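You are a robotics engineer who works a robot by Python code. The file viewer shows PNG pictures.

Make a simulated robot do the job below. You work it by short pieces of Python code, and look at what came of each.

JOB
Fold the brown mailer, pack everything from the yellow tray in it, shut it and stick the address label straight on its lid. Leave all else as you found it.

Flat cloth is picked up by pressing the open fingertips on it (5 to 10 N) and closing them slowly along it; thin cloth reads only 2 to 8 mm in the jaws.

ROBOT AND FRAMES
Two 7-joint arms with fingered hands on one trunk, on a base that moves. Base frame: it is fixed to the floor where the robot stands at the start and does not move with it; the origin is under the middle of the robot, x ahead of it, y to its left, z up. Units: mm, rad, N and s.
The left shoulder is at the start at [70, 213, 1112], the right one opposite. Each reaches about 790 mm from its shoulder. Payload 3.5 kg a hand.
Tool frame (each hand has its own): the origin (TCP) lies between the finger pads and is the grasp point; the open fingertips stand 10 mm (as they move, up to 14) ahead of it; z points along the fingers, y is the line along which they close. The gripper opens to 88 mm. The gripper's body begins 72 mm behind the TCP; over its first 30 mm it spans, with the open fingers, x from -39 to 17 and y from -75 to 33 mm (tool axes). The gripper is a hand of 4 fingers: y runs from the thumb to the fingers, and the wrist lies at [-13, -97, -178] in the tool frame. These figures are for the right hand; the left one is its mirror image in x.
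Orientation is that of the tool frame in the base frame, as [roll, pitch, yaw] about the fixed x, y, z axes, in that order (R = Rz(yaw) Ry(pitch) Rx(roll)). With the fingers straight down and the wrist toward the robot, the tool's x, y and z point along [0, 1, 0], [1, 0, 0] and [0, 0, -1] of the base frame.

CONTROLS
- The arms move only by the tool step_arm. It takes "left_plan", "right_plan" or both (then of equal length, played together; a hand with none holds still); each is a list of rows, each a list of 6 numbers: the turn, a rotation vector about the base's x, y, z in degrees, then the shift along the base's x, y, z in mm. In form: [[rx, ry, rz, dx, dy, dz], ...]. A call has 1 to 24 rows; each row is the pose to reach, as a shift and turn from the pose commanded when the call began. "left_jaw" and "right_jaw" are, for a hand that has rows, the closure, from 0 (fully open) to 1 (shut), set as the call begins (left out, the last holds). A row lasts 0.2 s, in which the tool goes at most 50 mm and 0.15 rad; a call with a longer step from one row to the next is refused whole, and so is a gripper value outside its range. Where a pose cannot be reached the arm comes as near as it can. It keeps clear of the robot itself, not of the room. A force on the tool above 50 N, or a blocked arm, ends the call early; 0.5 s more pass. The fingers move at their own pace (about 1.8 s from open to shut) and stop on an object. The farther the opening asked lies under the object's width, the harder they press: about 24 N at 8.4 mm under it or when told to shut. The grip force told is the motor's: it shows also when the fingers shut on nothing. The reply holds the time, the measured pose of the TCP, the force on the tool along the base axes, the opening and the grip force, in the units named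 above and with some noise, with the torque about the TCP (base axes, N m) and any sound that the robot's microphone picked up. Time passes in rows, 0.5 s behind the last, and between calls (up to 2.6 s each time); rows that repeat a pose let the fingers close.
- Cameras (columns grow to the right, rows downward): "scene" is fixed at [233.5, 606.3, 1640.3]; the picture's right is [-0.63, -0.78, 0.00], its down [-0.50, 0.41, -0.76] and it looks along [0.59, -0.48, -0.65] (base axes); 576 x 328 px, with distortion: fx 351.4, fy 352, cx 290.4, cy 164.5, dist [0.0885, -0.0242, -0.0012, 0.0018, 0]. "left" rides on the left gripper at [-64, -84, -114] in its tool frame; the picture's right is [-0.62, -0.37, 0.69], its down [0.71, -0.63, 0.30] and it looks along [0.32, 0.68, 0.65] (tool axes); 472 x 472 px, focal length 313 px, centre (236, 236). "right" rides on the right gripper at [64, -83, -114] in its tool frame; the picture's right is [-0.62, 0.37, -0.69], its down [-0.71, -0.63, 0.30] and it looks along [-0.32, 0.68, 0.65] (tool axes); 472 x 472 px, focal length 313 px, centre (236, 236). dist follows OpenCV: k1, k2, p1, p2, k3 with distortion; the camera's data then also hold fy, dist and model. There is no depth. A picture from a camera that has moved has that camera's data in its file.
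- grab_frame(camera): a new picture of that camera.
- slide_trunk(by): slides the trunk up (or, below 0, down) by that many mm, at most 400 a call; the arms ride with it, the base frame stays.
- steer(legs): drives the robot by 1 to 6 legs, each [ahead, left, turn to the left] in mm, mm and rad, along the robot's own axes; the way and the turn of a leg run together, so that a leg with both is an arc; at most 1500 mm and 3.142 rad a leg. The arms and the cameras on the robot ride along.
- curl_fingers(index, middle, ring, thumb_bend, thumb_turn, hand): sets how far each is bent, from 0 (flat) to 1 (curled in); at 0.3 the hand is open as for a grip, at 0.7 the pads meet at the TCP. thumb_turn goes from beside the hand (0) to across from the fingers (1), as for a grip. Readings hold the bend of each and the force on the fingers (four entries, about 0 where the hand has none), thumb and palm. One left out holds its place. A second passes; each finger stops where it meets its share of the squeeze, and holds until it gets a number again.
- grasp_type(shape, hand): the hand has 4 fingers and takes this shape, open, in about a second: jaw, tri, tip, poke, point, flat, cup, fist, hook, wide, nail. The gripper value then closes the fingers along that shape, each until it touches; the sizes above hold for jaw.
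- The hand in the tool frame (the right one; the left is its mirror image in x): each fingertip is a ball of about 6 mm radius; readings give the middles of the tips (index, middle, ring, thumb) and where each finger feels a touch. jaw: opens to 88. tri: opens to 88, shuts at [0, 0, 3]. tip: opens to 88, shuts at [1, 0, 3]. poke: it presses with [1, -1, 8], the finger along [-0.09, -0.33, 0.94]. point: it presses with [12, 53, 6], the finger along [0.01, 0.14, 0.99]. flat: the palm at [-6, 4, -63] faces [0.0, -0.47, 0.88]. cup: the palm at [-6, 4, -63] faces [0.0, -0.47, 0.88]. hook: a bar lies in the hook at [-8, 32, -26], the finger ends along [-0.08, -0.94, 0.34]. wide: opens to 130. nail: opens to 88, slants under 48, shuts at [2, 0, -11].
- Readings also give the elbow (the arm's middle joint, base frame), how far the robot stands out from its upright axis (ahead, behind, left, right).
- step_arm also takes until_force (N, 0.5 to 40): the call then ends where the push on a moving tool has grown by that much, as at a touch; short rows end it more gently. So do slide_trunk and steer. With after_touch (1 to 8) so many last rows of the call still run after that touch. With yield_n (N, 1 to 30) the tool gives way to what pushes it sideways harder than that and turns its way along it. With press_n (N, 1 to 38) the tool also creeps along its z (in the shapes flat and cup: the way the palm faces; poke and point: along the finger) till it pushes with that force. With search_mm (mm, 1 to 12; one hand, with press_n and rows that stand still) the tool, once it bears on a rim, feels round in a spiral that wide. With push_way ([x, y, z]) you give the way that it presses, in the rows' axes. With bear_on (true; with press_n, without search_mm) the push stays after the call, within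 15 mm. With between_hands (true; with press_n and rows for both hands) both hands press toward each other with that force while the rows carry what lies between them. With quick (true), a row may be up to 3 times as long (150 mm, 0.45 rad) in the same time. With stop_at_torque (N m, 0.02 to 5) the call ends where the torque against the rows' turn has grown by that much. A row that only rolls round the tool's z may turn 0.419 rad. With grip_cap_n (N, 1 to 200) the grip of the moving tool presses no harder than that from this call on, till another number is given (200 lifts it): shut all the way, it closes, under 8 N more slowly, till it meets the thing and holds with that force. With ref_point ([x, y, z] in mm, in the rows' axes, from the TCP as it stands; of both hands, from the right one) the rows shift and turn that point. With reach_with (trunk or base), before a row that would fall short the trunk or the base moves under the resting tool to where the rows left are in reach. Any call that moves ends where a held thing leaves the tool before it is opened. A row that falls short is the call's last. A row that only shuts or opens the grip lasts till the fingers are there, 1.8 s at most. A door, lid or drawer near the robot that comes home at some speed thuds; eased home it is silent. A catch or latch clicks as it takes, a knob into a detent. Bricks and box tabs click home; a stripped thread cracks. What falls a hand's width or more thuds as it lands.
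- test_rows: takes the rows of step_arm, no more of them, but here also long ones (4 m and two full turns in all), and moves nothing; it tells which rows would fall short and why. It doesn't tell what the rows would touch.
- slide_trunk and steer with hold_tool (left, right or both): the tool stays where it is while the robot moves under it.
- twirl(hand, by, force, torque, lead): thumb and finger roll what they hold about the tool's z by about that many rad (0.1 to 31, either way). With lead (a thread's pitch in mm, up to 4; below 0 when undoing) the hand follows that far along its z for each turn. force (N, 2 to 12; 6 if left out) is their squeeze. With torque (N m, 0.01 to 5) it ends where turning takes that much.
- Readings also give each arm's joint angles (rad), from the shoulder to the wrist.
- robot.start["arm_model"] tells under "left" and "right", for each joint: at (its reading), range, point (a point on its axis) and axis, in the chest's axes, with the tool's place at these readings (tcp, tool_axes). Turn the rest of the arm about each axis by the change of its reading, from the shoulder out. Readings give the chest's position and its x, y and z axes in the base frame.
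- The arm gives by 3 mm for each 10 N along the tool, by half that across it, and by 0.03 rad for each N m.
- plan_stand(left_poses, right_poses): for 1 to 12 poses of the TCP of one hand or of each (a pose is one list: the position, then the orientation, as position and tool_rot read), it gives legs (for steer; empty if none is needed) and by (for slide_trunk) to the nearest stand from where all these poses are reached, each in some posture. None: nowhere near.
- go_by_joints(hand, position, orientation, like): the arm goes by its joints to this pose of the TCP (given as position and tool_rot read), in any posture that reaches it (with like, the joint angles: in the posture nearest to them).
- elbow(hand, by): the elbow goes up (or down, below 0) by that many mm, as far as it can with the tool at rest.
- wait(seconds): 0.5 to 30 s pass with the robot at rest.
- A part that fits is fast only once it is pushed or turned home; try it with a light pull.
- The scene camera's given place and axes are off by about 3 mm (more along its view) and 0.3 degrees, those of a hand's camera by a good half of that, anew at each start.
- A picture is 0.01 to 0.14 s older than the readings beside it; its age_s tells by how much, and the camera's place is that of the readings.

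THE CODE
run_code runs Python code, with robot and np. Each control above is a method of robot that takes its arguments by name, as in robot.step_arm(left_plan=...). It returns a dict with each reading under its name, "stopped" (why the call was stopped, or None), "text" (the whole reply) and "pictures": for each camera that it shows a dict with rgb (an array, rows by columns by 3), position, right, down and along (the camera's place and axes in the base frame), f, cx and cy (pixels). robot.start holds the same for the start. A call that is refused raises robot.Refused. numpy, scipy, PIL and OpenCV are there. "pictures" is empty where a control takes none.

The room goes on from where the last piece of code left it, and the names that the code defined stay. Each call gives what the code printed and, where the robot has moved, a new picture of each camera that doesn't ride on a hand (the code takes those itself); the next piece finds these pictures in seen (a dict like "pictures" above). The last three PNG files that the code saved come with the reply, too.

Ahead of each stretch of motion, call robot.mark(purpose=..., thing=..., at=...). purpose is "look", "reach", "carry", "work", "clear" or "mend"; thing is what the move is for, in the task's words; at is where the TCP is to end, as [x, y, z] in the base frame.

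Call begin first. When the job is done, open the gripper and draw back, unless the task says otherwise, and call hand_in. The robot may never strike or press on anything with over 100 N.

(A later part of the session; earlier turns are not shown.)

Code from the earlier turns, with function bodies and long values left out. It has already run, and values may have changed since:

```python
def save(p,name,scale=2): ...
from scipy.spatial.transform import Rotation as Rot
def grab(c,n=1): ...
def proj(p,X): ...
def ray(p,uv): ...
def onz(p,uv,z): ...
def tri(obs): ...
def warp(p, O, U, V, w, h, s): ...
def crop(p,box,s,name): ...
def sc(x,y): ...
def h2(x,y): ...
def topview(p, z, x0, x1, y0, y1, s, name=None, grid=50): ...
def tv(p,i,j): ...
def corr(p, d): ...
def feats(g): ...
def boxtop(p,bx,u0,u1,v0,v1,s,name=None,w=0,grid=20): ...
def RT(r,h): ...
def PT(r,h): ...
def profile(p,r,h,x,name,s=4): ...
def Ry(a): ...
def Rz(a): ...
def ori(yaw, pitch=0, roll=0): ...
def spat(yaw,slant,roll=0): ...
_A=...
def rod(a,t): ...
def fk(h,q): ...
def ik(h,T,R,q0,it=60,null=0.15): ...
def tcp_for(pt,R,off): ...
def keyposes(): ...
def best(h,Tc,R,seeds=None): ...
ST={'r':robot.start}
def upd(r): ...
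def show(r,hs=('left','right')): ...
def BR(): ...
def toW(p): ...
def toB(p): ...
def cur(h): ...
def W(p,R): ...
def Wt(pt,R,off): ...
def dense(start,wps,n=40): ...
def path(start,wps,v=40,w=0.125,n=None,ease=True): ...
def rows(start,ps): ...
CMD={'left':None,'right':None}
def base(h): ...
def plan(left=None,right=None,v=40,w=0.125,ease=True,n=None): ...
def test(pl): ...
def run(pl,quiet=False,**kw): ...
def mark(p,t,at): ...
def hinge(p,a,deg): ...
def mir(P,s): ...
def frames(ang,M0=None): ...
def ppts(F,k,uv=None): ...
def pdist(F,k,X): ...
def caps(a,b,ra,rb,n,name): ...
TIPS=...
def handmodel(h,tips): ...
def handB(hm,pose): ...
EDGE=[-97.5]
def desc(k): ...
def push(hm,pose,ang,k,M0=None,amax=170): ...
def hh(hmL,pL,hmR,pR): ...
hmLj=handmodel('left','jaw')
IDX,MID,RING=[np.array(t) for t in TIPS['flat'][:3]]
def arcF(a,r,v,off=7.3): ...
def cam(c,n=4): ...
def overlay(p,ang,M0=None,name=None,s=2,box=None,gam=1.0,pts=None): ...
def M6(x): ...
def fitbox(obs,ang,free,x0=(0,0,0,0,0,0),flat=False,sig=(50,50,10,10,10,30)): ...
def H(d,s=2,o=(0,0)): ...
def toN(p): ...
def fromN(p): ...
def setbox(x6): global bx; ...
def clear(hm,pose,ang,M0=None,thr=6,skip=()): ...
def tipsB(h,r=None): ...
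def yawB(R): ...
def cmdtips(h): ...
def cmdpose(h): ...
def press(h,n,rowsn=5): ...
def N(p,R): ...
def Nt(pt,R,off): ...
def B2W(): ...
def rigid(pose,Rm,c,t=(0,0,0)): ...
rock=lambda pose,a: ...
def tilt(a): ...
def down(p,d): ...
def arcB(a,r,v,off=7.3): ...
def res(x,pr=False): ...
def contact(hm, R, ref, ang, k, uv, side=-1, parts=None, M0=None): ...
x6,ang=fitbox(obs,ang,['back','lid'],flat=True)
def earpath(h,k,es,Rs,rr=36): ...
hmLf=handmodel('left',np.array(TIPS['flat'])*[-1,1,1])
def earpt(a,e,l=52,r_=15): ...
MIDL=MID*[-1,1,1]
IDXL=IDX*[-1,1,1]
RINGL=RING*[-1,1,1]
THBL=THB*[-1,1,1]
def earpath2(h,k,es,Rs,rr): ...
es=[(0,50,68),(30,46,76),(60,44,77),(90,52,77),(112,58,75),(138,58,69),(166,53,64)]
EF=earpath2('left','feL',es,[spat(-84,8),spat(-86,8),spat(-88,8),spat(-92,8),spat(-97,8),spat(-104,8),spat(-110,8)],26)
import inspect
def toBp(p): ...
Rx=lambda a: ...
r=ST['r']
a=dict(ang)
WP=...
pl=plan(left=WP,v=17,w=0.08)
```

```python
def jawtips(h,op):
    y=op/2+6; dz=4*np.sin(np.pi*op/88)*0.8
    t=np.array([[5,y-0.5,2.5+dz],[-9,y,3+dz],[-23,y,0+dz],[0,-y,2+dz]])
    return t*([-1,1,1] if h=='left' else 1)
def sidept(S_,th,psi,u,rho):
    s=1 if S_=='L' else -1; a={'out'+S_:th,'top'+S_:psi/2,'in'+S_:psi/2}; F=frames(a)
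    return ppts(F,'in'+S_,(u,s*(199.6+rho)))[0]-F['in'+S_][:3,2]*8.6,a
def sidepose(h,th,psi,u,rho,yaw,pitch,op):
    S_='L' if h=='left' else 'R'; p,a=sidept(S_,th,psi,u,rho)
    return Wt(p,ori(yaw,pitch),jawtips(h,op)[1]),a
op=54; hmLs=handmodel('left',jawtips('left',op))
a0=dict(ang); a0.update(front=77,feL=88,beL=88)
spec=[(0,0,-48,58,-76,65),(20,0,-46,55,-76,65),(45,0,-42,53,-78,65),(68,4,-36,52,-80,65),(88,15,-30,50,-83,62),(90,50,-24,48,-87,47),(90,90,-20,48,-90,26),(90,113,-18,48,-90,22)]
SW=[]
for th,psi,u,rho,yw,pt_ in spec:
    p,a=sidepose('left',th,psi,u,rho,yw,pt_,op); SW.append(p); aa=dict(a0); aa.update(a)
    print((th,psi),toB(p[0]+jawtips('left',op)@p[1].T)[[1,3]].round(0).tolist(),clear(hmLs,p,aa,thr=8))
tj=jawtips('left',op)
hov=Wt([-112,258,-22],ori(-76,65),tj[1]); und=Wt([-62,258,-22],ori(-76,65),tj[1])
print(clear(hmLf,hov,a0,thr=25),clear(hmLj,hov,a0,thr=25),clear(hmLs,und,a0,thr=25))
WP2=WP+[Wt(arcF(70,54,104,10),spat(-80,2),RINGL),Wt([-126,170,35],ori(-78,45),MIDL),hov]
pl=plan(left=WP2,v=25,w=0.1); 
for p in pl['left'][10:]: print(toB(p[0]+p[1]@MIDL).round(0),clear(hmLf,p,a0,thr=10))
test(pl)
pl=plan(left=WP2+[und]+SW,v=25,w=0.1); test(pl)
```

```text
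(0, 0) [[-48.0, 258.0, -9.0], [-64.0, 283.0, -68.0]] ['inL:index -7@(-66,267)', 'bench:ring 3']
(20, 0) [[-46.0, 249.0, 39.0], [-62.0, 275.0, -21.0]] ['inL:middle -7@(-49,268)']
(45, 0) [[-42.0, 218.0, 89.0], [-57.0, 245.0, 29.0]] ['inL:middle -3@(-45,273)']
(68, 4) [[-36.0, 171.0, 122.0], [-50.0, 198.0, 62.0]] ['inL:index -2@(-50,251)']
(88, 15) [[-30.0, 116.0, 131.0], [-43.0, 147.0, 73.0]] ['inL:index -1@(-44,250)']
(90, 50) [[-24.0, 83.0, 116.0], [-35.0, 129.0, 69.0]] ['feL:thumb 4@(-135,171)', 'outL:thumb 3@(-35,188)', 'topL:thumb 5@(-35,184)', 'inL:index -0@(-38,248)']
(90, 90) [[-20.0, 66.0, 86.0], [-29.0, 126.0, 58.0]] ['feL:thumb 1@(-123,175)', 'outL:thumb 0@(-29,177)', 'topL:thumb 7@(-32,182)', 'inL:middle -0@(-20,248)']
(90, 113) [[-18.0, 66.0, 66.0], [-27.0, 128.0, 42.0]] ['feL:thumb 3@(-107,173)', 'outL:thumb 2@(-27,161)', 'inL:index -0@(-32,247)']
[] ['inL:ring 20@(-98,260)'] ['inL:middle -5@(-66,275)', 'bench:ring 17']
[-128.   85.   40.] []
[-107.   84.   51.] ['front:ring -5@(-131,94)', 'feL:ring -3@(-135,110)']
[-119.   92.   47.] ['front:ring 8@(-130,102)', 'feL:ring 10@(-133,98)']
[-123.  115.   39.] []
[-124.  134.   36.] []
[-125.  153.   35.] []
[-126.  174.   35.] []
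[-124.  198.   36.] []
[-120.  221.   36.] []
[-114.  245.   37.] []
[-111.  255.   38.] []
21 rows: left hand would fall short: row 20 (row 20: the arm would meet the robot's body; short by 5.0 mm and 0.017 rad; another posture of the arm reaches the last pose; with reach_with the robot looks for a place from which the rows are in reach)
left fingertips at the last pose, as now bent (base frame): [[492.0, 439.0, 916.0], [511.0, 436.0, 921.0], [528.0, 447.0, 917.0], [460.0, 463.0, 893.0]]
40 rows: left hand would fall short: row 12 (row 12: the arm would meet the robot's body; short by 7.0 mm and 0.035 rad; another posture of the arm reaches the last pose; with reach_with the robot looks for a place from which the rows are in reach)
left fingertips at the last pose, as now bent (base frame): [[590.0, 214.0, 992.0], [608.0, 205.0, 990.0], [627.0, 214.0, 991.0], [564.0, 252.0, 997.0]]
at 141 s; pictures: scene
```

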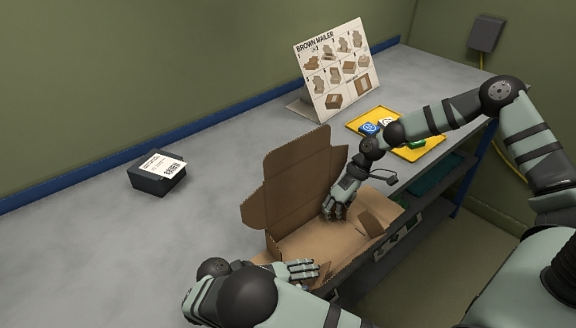

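```python
def t1(pl):
    n=len(next(iter(pl.values()))); idx=np.unique(np.linspace(0,n-1,min(n,24)).round().astype(int))
    r=robot.test_rows(**{h+'_plan':rows(base(h),[ps[i] for i in idx]) for h,ps in pl.items()}); t=r['text'].split('\n')[0]; return n,t[:330]
for yw,pt_ in [(-76,55),(-82,65),(-82,55),(-70,55),(-70,65),(-76,45)]:
    hov=Wt([-112,258,-22],ori(yw,pt_),tj[1]); 
    S2=[sidepose('left',th,psi,u,rho,min(y,yw),min(p,pt_),op)[0] for th,psi,u,rho,y,p in spec]
    print(yw,pt_,t1(plan(left=WP2[:-1]+[hov,Wt([-62,258,-22],ori(yw,pt_),tj[1])]+S2,v=25,w=0.1)))
# flat variant
def flatside(h,th,psi,u,rho,yaw,slant):
    S_='L' if h=='left' else 'R'; p,a=sidept(S_,th,psi,u,rho)
    return Wt(p,spat(yaw,slant),MIDL if h=='left' else MID),a
fs=[(0,0,-54,45,-76,2),(20,0,-50,48,-77,2),(45,0,-44,50,-79,3),(68,4,-36,52,-82,3),(88,15,-30,52,-86,3),(90,45,-24,56,-88,3)]
FW=[]
for f in fs:
    p,a=flatside('left',*f); FW.append(p); aa=dict(a0); aa.update(a); print(f,toB(p[0]+p[1]@MIDL).round(0),clear(hmLf,p,aa,thr=12))
WF=WP+[Wt(arcF(70,54,104,10),spat(-80,2),RINGL),Wt([-124,150,28],spat(-78,2),MIDL),Wt([-118,215,-14],spat(-76,2),MIDL),Wt([-92,244,-27],spat(-76,2),MIDL),Wt([-60,245,-24],spat(-76,2),MIDL)]
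pl=plan(left=WF+FW[1:],v=20,w=0.1)
for p in pl['left'][14:]: print(toB(p[0]+p[1]@MIDL).round(0),clear(hmLf,p,a0,thr=14))
print(t1(pl))
```

```text
-76 55 (38, 'every row is in reach')
-82 65 (40, "left hand would fall short: row 12 (row 12: the arm would meet the robot's body; short by 8.0 mm and 0.052 rad; another posture of the arm reaches the last pose; with reach_with the robot looks for a place from which the rows are in reach)")
-82 55 (38, 'every row is in reach')
-70 55 (38, 'every row is in reach')
-70 65 (40, "left hand would fall short: row 14 (row 14: the arm would meet the robot's body; short by 31.0 mm and 0.052 rad; another posture of the arm reaches the last pose; with reach_with the robot looks for a place from which the rows are in reach)")
-76 45 (37, 'every row is in reach')
(0, 0, -54, 45, -76, 2) [-54. 245.  -9.] ['inL:middle -7@(-60,269)', 'bench:ring 8']
(20, 0, -50, 48, -77, 2) [-50. 242.  36.] ['inL:middle -0@(-50,248)']
(45, 0, -44, 50, -79, 3) [-44. 216.  87.] ['inL:middle -0@(-44,250)']
(68, 4, -36, 52, -82, 3) [-36. 171. 122.] ['inL:middle 0@(-36,252)']
(88, 15, -30, 52, -86, 3) [-30. 116. 132.] ['inL:middle -0@(-30,252)']
(90, 45, -24, 56, -88, 3) [-24.  81. 125.] ['inL:middle -0@(-24,256)']
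[-117.   91.   48.] ['front:ring 6@(-130,101)', 'feL:ring 7@(-133,101)']
[-123.  108.   41.] ['front:ring 14@(-125,118)']
[-124.  127.   36.] []
[-124.  146.   30.] []
[-123.  164.   20.] []
[-122.  181.    9.] []
[-120.  197.   -3.] []
[-118.  214.  -13.] []
[-111.  230.  -21.] []
[-96. 243. -27.] []
[-77. 245. -26.] ['inL:ring 13@(-67,280)']
[-58. 245. -22.] ['inL:middle 6@(-66,275)', 'bench:ring 12']
[-54. 244.  -2.] ['inL:ring -7@(-42,270)', 'bench:ring 7']
[-52. 243.  17.] ['inL:ring 11@(-37,255)']
[-50. 242.  37.] []
[-48. 237.  56.] []
[-46. 227.  73.] []
[-44. 215.  88.] []
[-41. 201. 103.] []
[-38. 185. 115.] []
[-35. 167. 123.] []
[-33. 148. 128.] []
[-32. 128. 132.] []
[-29. 109. 132.] []
[-26.  90. 128.] []
[-24.  81. 125.] []
(40, 'every row is in reach')
at 141 s; pictures: scene
```

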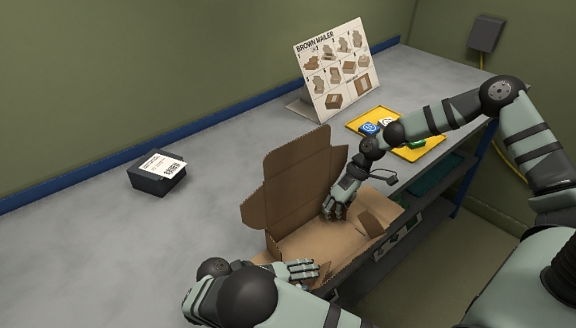

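```python
mark('work','front wall of the brown mailer',WP[-1][0])
pl=plan(left=WP+[Wt(arcF(70,54,104,10),spat(-80,2),RINGL),Wt([-124,150,28],spat(-78,2),MIDL)],v=19,w=0.08)
# make sure that the deepest point of the push is one of the rows
P1_=path(base('left'),WP,v=20,w=0.08); P2_=path(WP[-1],[Wt(arcF(70,54,104,10),spat(-80,2),RINGL),Wt([-124,150,28],spat(-78,2),MIDL)],v=22,w=0.08)
pl={'left':P1_+[P1_[-1]]+P2_}; print(t1(pl))
r=run(pl)
Sc=cam('scene'); Lc=cam('left'); Rc_=cam('right')
a=dict(ang); a.update(front=76,feL=86,beL=86)
overlay(Sc,a,None,'s.png',5,(180,100,420,328)); overlay(Lc,a,None,'l.png',2); overlay(Rc_,a,None,'r.png',2);
```

```text
(22, 'every row is in reach')
t 145.4 stopped None
  left pos [473.7 399.  856.9] box [-150.45  219.95  -26.1 ] F [0.3, -0.5, -0.1] T [-0.01, 0.04, -0.01] w 80.7 ff [0.1, 0.0, 0.1, 0.0, 0.1, 0.1] q [ 2.3   0.75 -0.54  2.01 -1.02 -0.67 -1.88]
  right pos [662.4  59.8 894.9] box [  32.6  -122.33   11.9 ] F [-2.0, -2.7, 24.2] T [0.89, -0.13, -0.07] w 0.1 ff [17.3, 15.5, 0.0, 0.0, 11.5, 0.0] q [ 2.19  0.42  0.56  1.7   0.12 -0.53 -1.51]
  TEXT: left joints allow a turn about the tool's z of: [1.571, -1.222]
  err left [-2.2   1.09 -0.21] [-0.12 -0.2   0.34]
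at 145 s; pictures: scene, s.png, l.png, r.png
```

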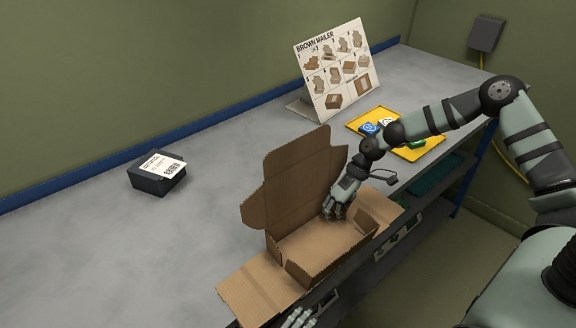

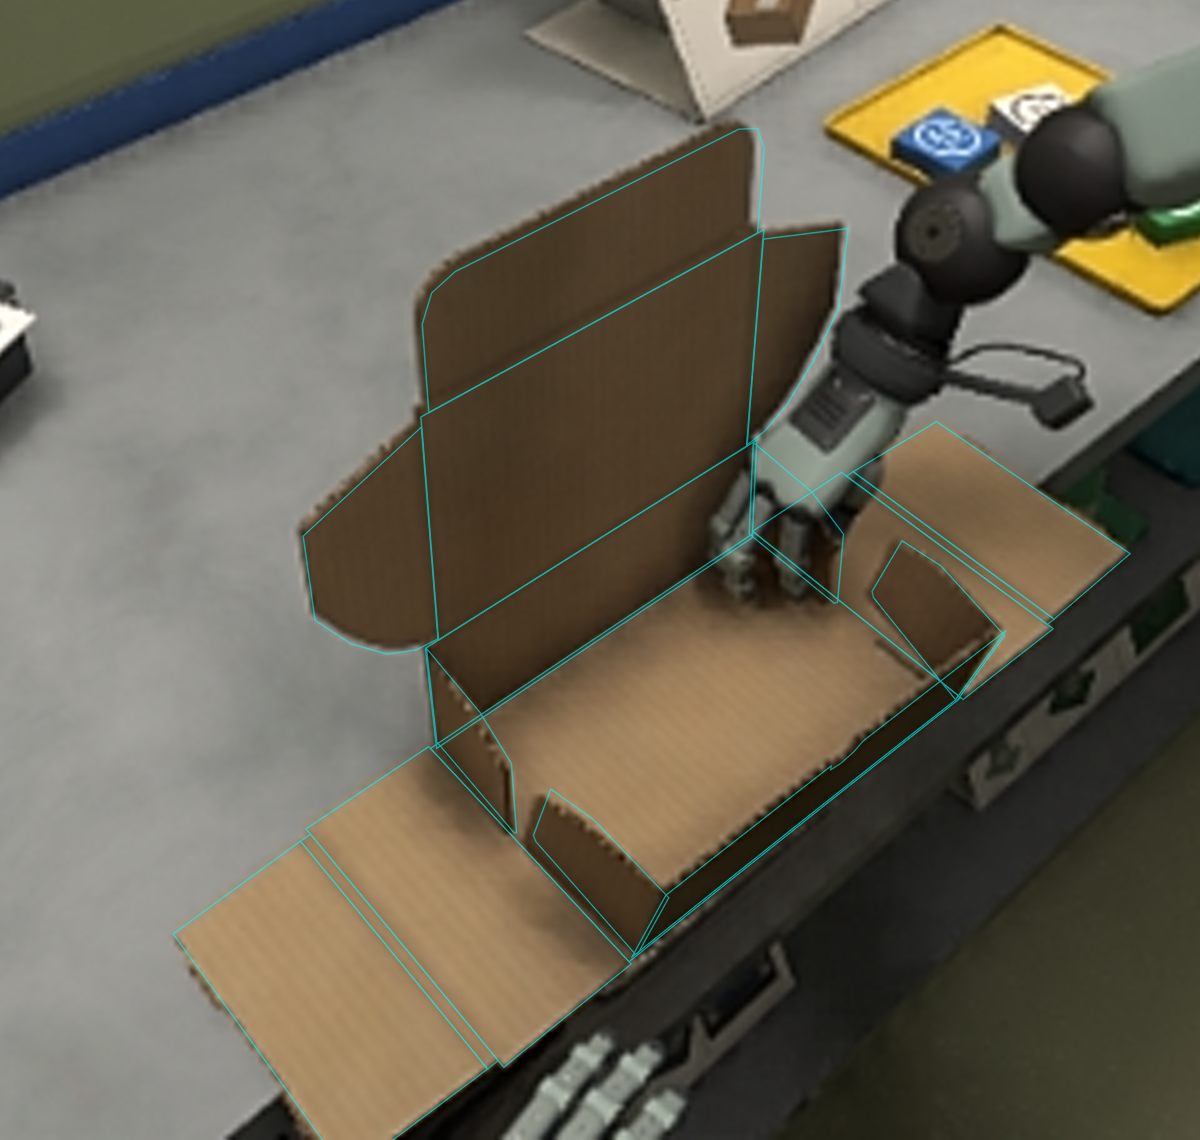

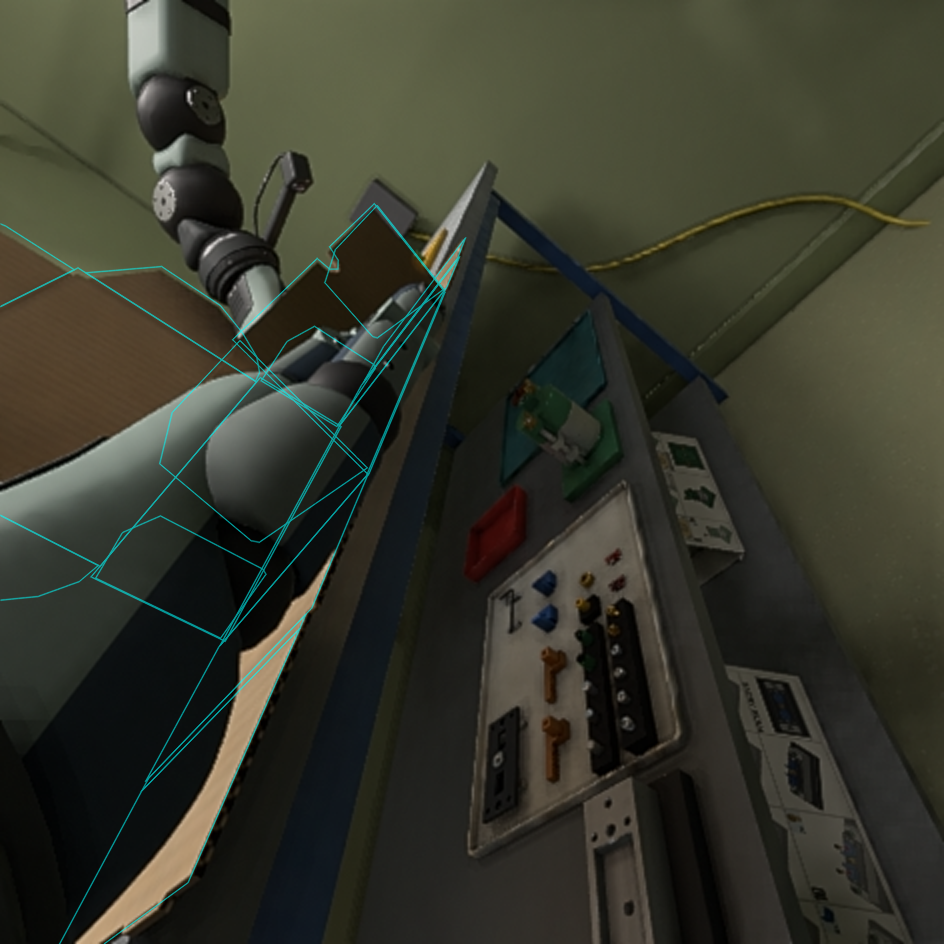

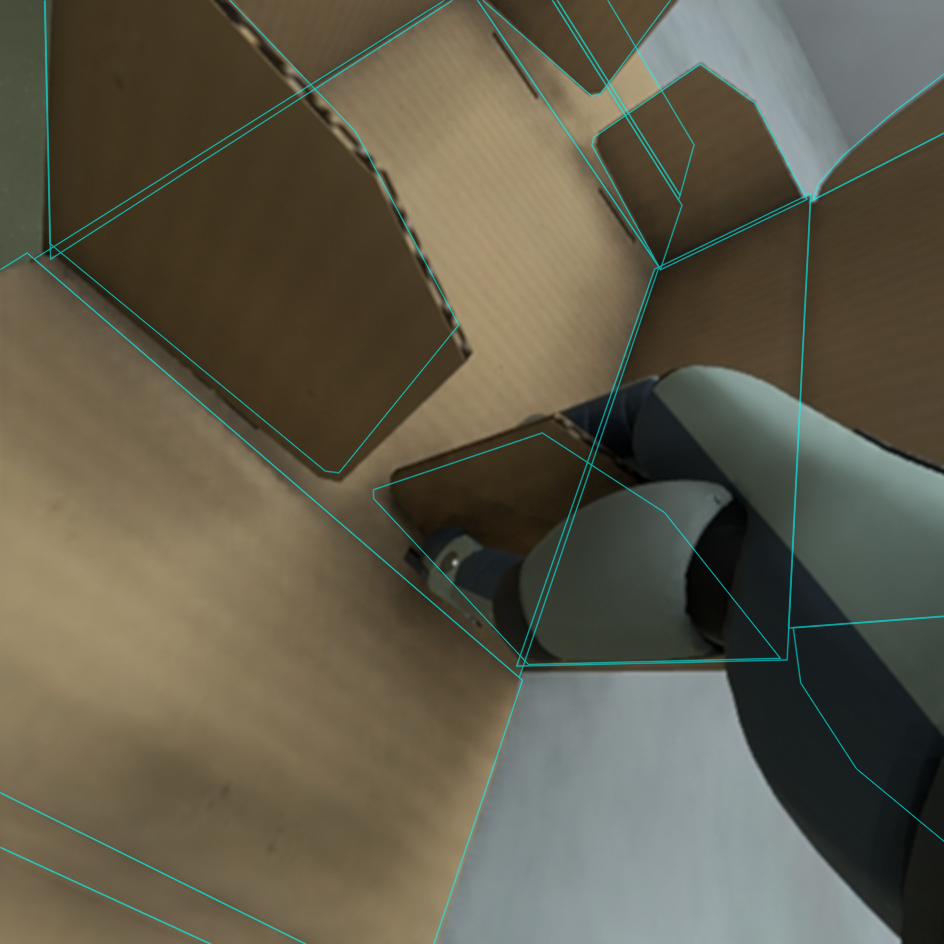

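```python
ang.update(front=77,feL=82,beL=86)
fs=[(20,0,-50,48,-77,2),(45,0,-44,50,-79,3),(68,4,-36,52,-82,3),(88,15,-30,52,-86,2),(90,40,-24,56,-88,0),(90,58,-22,63,-90,-2)]
FW=[flatside('left',*f)[0] for f in fs]
und=[Wt([-118,215,-14],spat(-76,2),MIDL),Wt([-92,244,-27],spat(-76,2),MIDL),Wt([-60,245,-22],spat(-76,2),MIDL)]
A_=path(base('left'),und+FW[:2],v=24,w=0.1); pl={'left':A_}
mark('work','left side wall of the brown mailer',FW[-1][0])
pl=plan(left=und+FW,v=20,w=0.1); print(t1(pl))
r=run(pl); print(tipsB('left').round(0).tolist(), r['left_touch'])
Sc=cam('scene'); Lc=cam('left'); Rc_=cam('right')
a=dict(ang); a.update(feL=90,beL=90,outL=90,topL=29,inL=29)
overlay(Sc,a,None,'s.png',5,(180,100,420,328)); overlay(Lc,a,None,'l.png',2); overlay(Rc_,a,None,'r.png',2);
```

```text
(24, 'every row is in reach')
t 150.7 stopped None
  left pos [590.8 317.4 944.1] box [-34.72 136.42  61.1 ] F [-0.5, 1.0, 0.8] T [-0.16, -0.02, 0.02] w 80.7 ff [0.0, 1.7, 0.1, 0.0, 0.0, 0.0] q [ 2.23  0.67  0.03  1.69 -0.96 -0.83 -1.4 ]
  right pos [662.9  60.9 895.1] box [  33.12 -121.24   12.1 ] F [-0.1, -1.9, 22.8] T [0.84, -0.12, -0.06] w 0.1 ff [17.0, 15.2, 0.0, 0.1, 11.5, 0.0] q [ 2.19  0.43  0.56  1.7   0.12 -0.53 -1.51]
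  TEXT: left joints allow a turn about the tool's z of: [2.094, -5.585]
  err left [-3.32  2.34  0.86] [-0.17  0.05  0.31]
[[-45.0, 77.0, 120.0], [-25.0, 67.0, 122.0], [-6.0, 76.0, 120.0], [-68.0, 115.0, 119.0]] [None, [9.0, 91.0, -12.9], None, None]
at 151 s; pictures: scene, s.png, l.png, r.png
```

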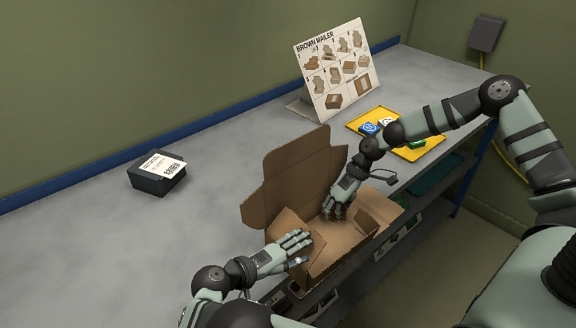

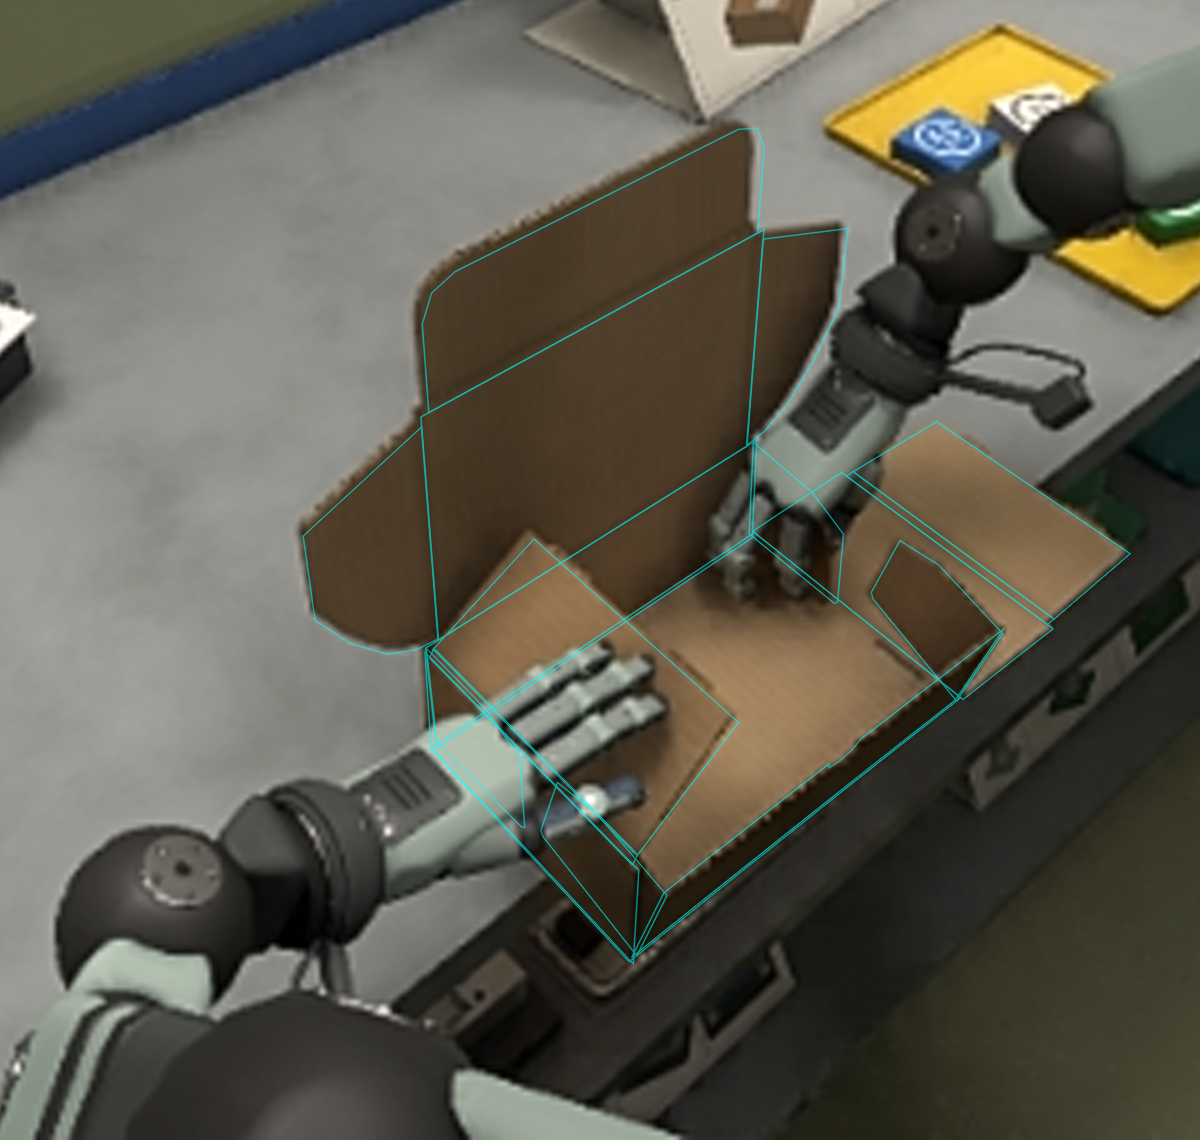

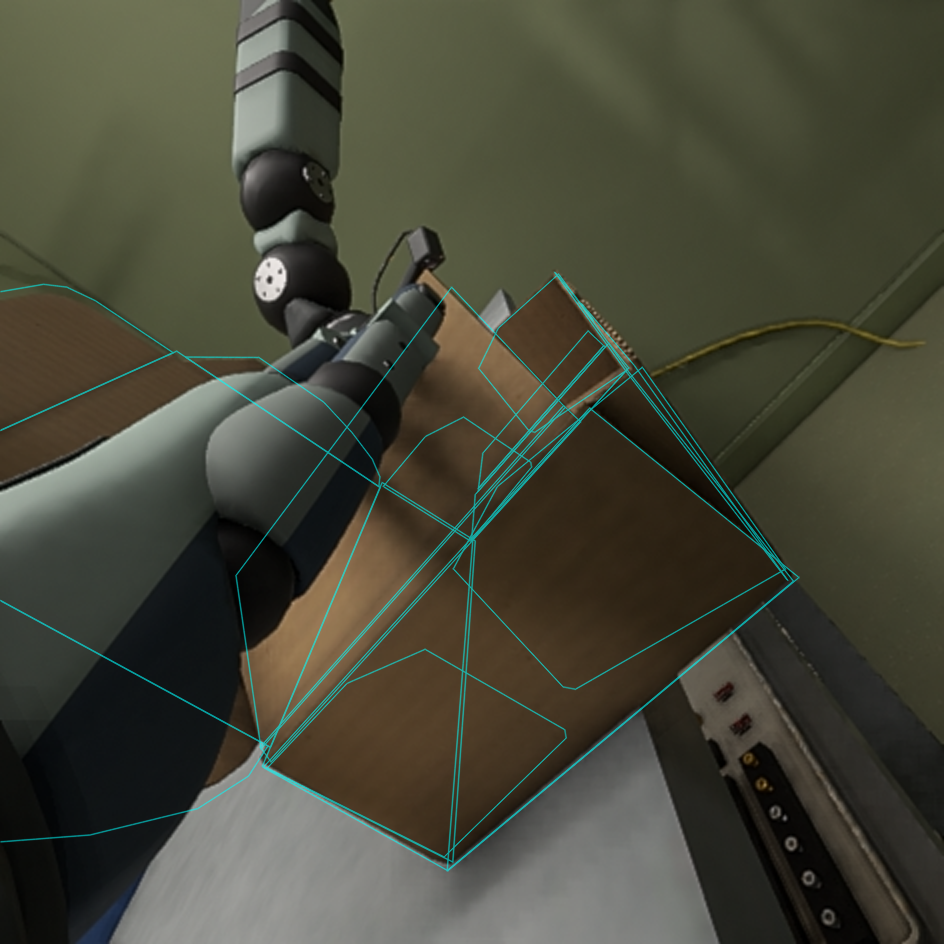

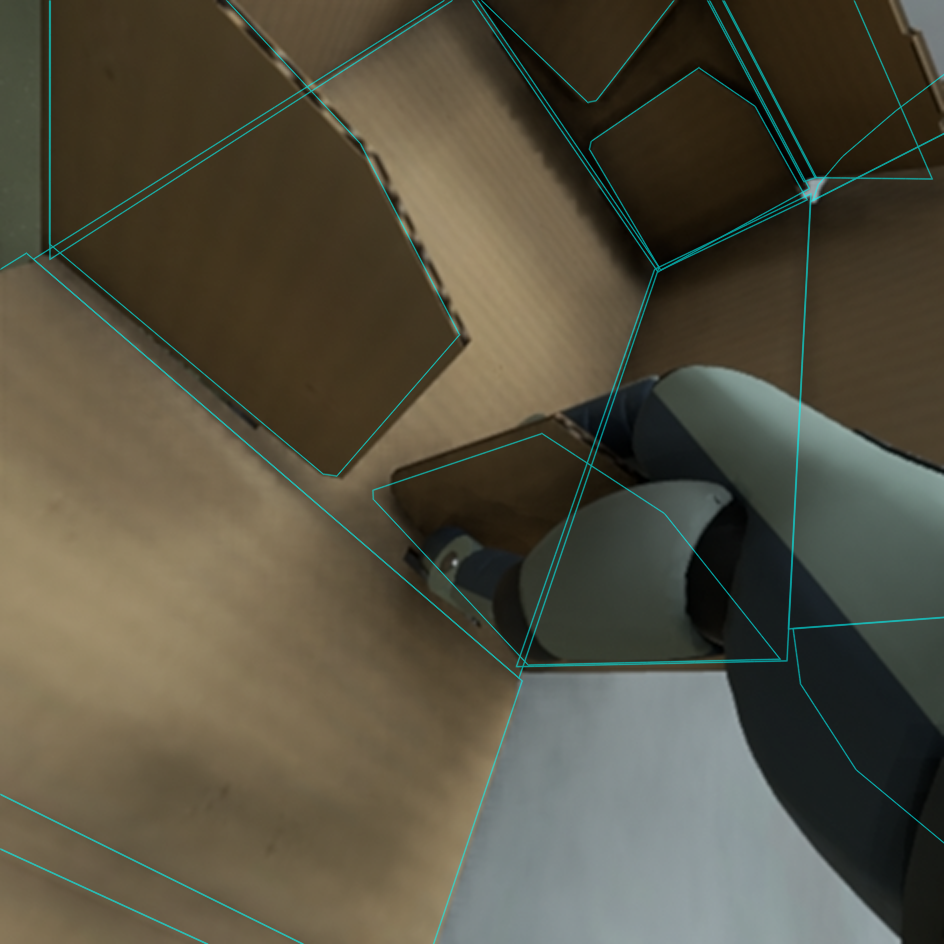

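```python
mark('work','left inner wall of the brown mailer',cur('left')[0])
r=upd(robot.grasp_type(shape='jaw',hand='left')); show(r); print(tipsB('left').round(0).tolist(), r['left_touch'], r['left_bend'])
Sc=cam('scene'); Lc=cam('left'); Rc_=cam('right')
a=dict(ang); a.update(feL=90,beL=90,outL=80,topL=45,inL=45)
overlay(Sc,a,None,'s.png',5,(180,100,420,328)); overlay(Lc,a,None,'l.png',2); overlay(Rc_,a,None,'r.png',2);
```

```text
t 151.6 stopped None
  left pos [590.7 315.5 948. ] box [-34.85 134.53  65.  ] F [0.9, -0.9, 5.5] T [-0.31, 0.0, 0.06] w 83.3 ff [1.9, 3.6, 0.1, 0.1, 0.0, 0.0] q [ 2.24  0.67  0.04  1.69 -0.96 -0.83 -1.4 ]
  right pos [662.8  60.7 895.1] box [  33.02 -121.43   12.1 ] F [0.4, -0.7, 23.0] T [0.85, -0.12, -0.1] w 0.1 ff [16.9, 14.8, 0.1, 0.0, 11.1, 0.0] q [ 2.19  0.42  0.56  1.7   0.12 -0.53 -1.51]
[[-40.0, 88.0, 93.0], [-26.0, 83.0, 94.0], [-12.0, 89.0, 93.0], [-43.0, 171.0, 40.0]] [[-5.0, 52.3, 5.0], [8.4, 61.1, 6.0], None, None] [0.26, 0.24, 0.27, 0.33, 0.88]
at 152 s; pictures: scene, s.png, l.png, r.png
```

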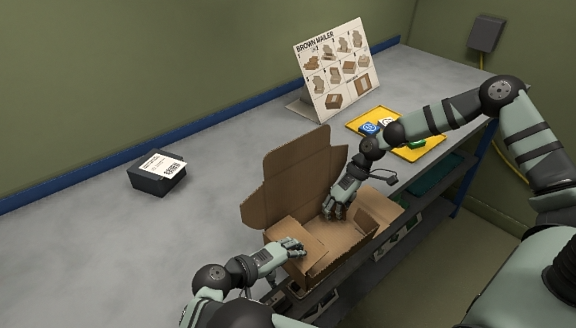

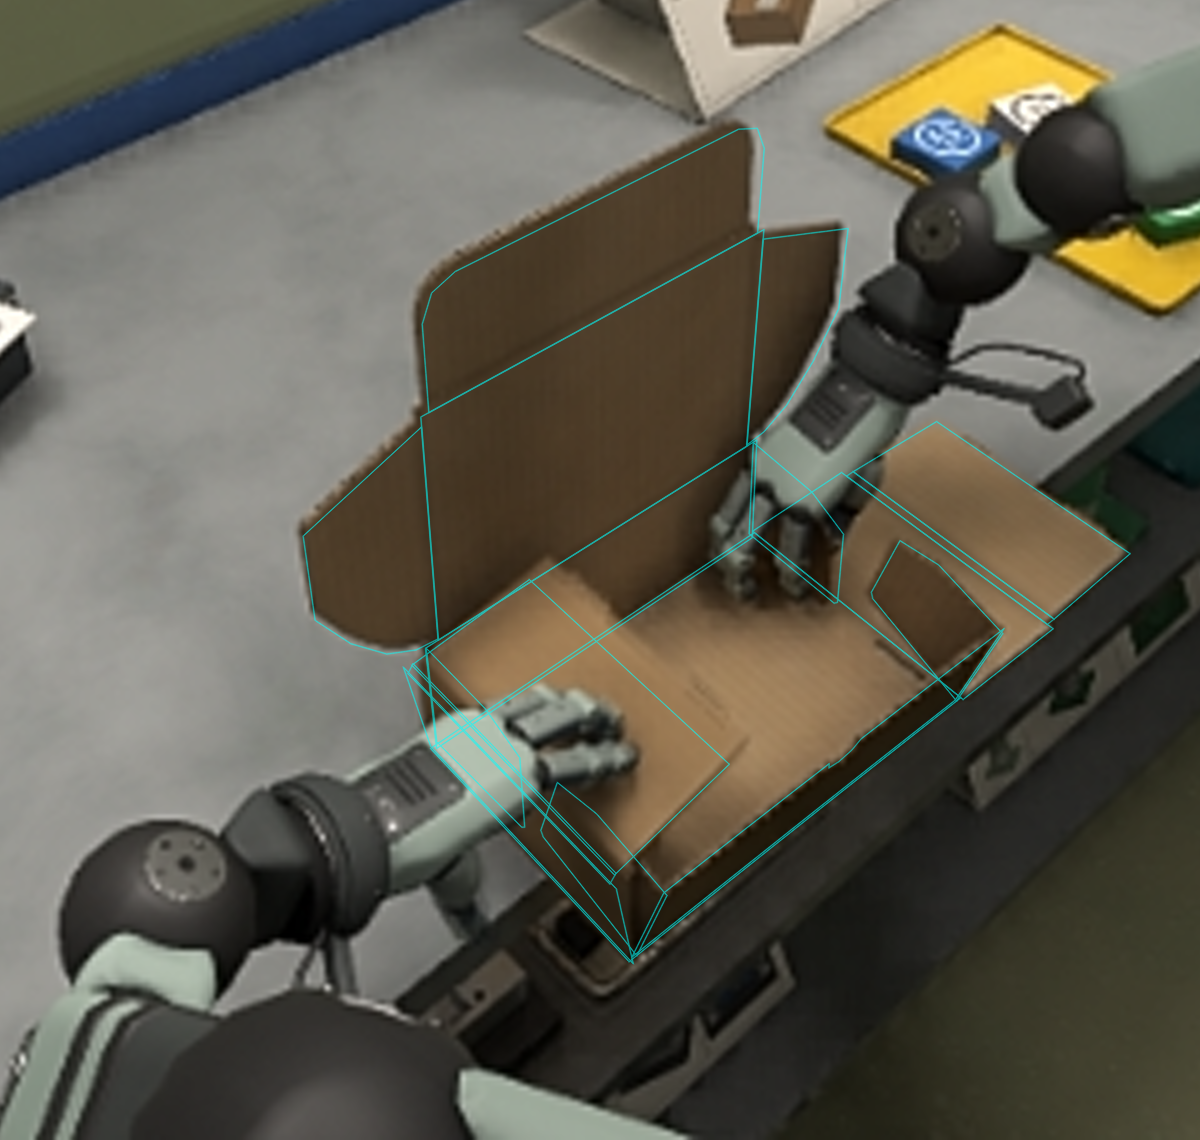

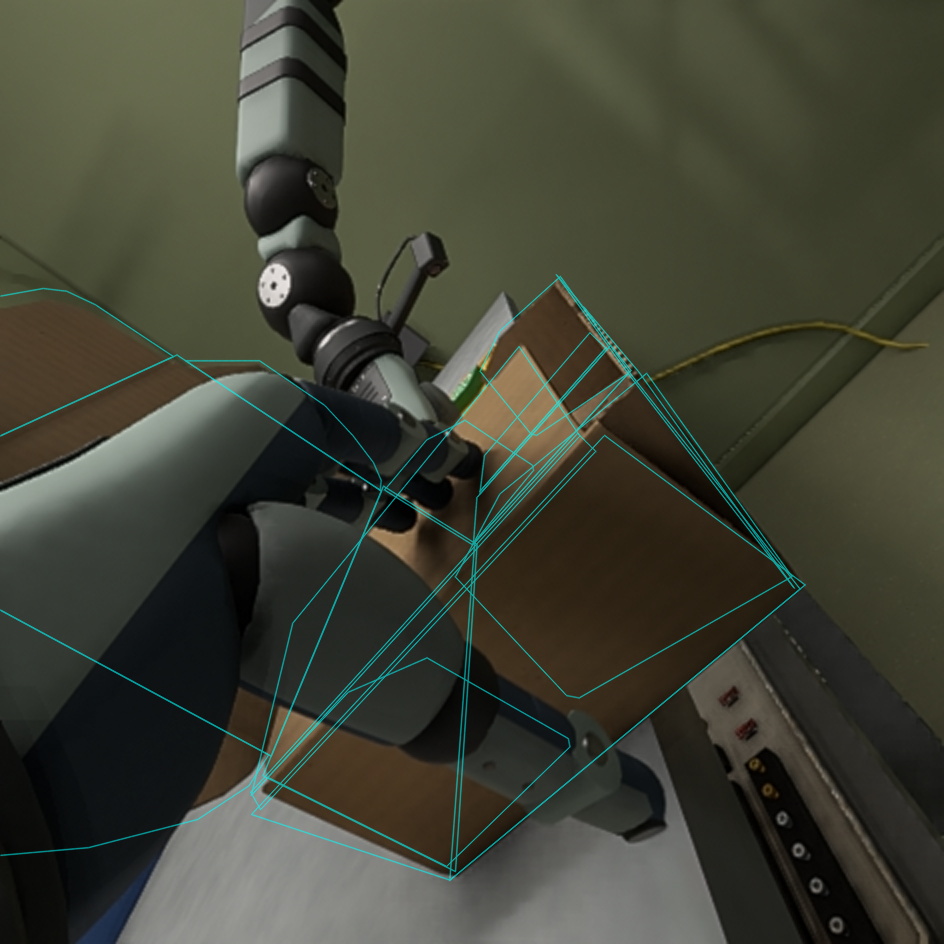

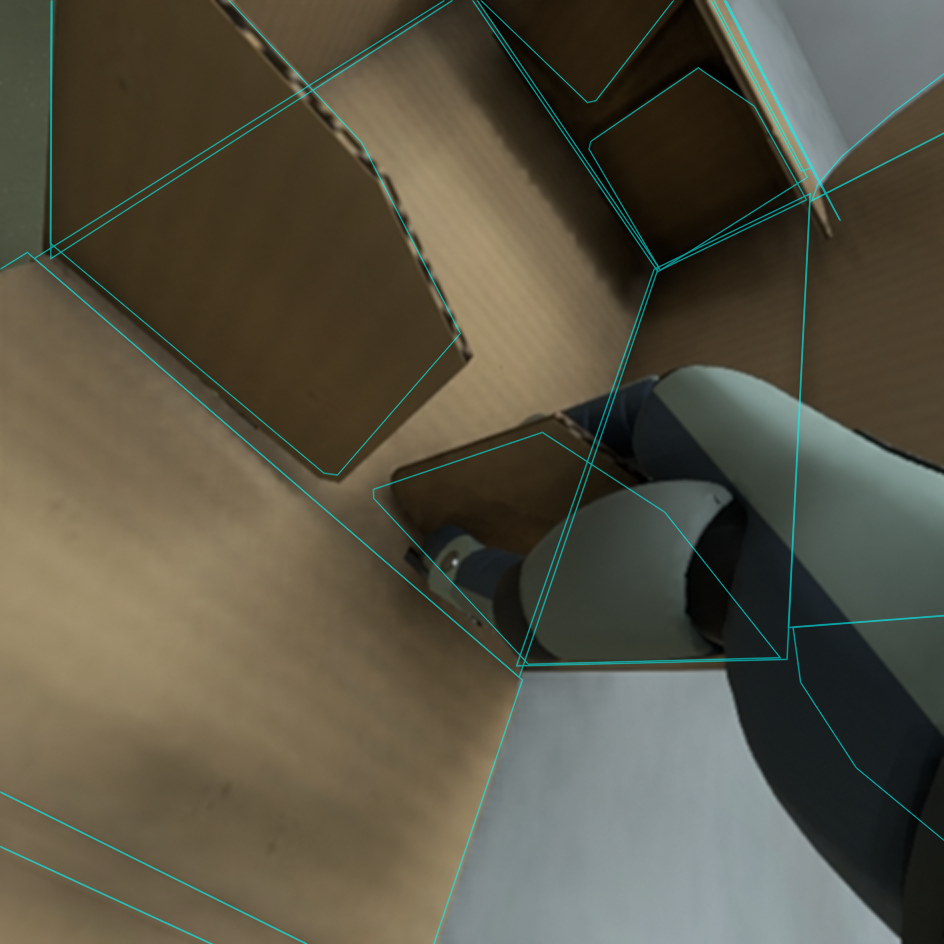

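```python
op=54
s1=sidepose('left',88.5,88,-16,47,-90,27,op)[0]; s2=sidepose('left',89,116,-12,47,-90,21,op)[0]
for p in (s1,s2): print(toB(p[0]+jawtips('left',op)@p[1].T).round(0).tolist())
st=base('left'); mid=(st[0]*0.45+s1[0]*0.55+[0,0,3],s1[1])
pl={'left':[mid,s1]+path(s1,[s2],n=4,ease=False)}; print(t1(pl))
r=run(pl,left_jaw=1-op/88,grip_cap_n=15); print(tipsB('left').round(0).tolist(), r['left_touch'], r['left_bend'])
Sc=cam('scene'); Lc=cam('left'); Rc_=cam('right')
a=dict(ang); a.update(feL=90,beL=90,outL=89,topL=58,inL=58,front=86)
overlay(Sc,a,None,'s.png',5,(180,100,420,328)); overlay(Lc,a,None,'l.png',2); overlay(Rc_,a,None,'r.png',2);
```

```text
[[-30.0, 70.0, 89.0], [-16.0, 70.0, 89.0], [-2.0, 71.0, 91.0], [-25.0, 129.0, 60.0]]
[[-26.0, 69.0, 65.0], [-12.0, 69.0, 64.0], [2.0, 70.0, 67.0], [-21.0, 131.0, 42.0]]
(6, 'every row is in reach')
t 154.6 stopped None
  left pos [603.3 283.2 941.8] box [-22.79 102.02  58.8 ] F [-1.2, 0.2, 5.3] T [-0.14, -0.08, -0.06] w 53.3 ff [1.3, 2.4, 0.0, 0.0, 0.0, 0.1] q [ 2.29  0.49  0.03  1.73 -0.85 -0.72 -1.4 ]
  right pos [662.8  60.7 895.1] box [  33.02 -121.43   12.1 ] F [-0.6, -1.3, 22.8] T [0.86, -0.1, -0.06] w 0.1 ff [17.1, 15.2, 0.1, 0.1, 11.1, 0.0] q [ 2.19  0.42  0.56  1.7   0.12 -0.53 -1.51]
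  TEXT: left joints allow a turn about the tool's z of: [2.094, -5.411]
  err left [-1.79  0.35  0.78] [-0.46 -0.06 -0.32]
[[-29.0, 71.0, 68.0], [-14.0, 69.0, 68.0], [0.0, 72.0, 71.0], [-23.0, 132.0, 45.0]] [[-5.4, 29.7, 5.3], [9.0, 32.5, 8.9], None, None] [0.45, 0.45, 0.45, 0.46, 1.0]
at 155 s; pictures: scene, s.png, l.png, r.png
```

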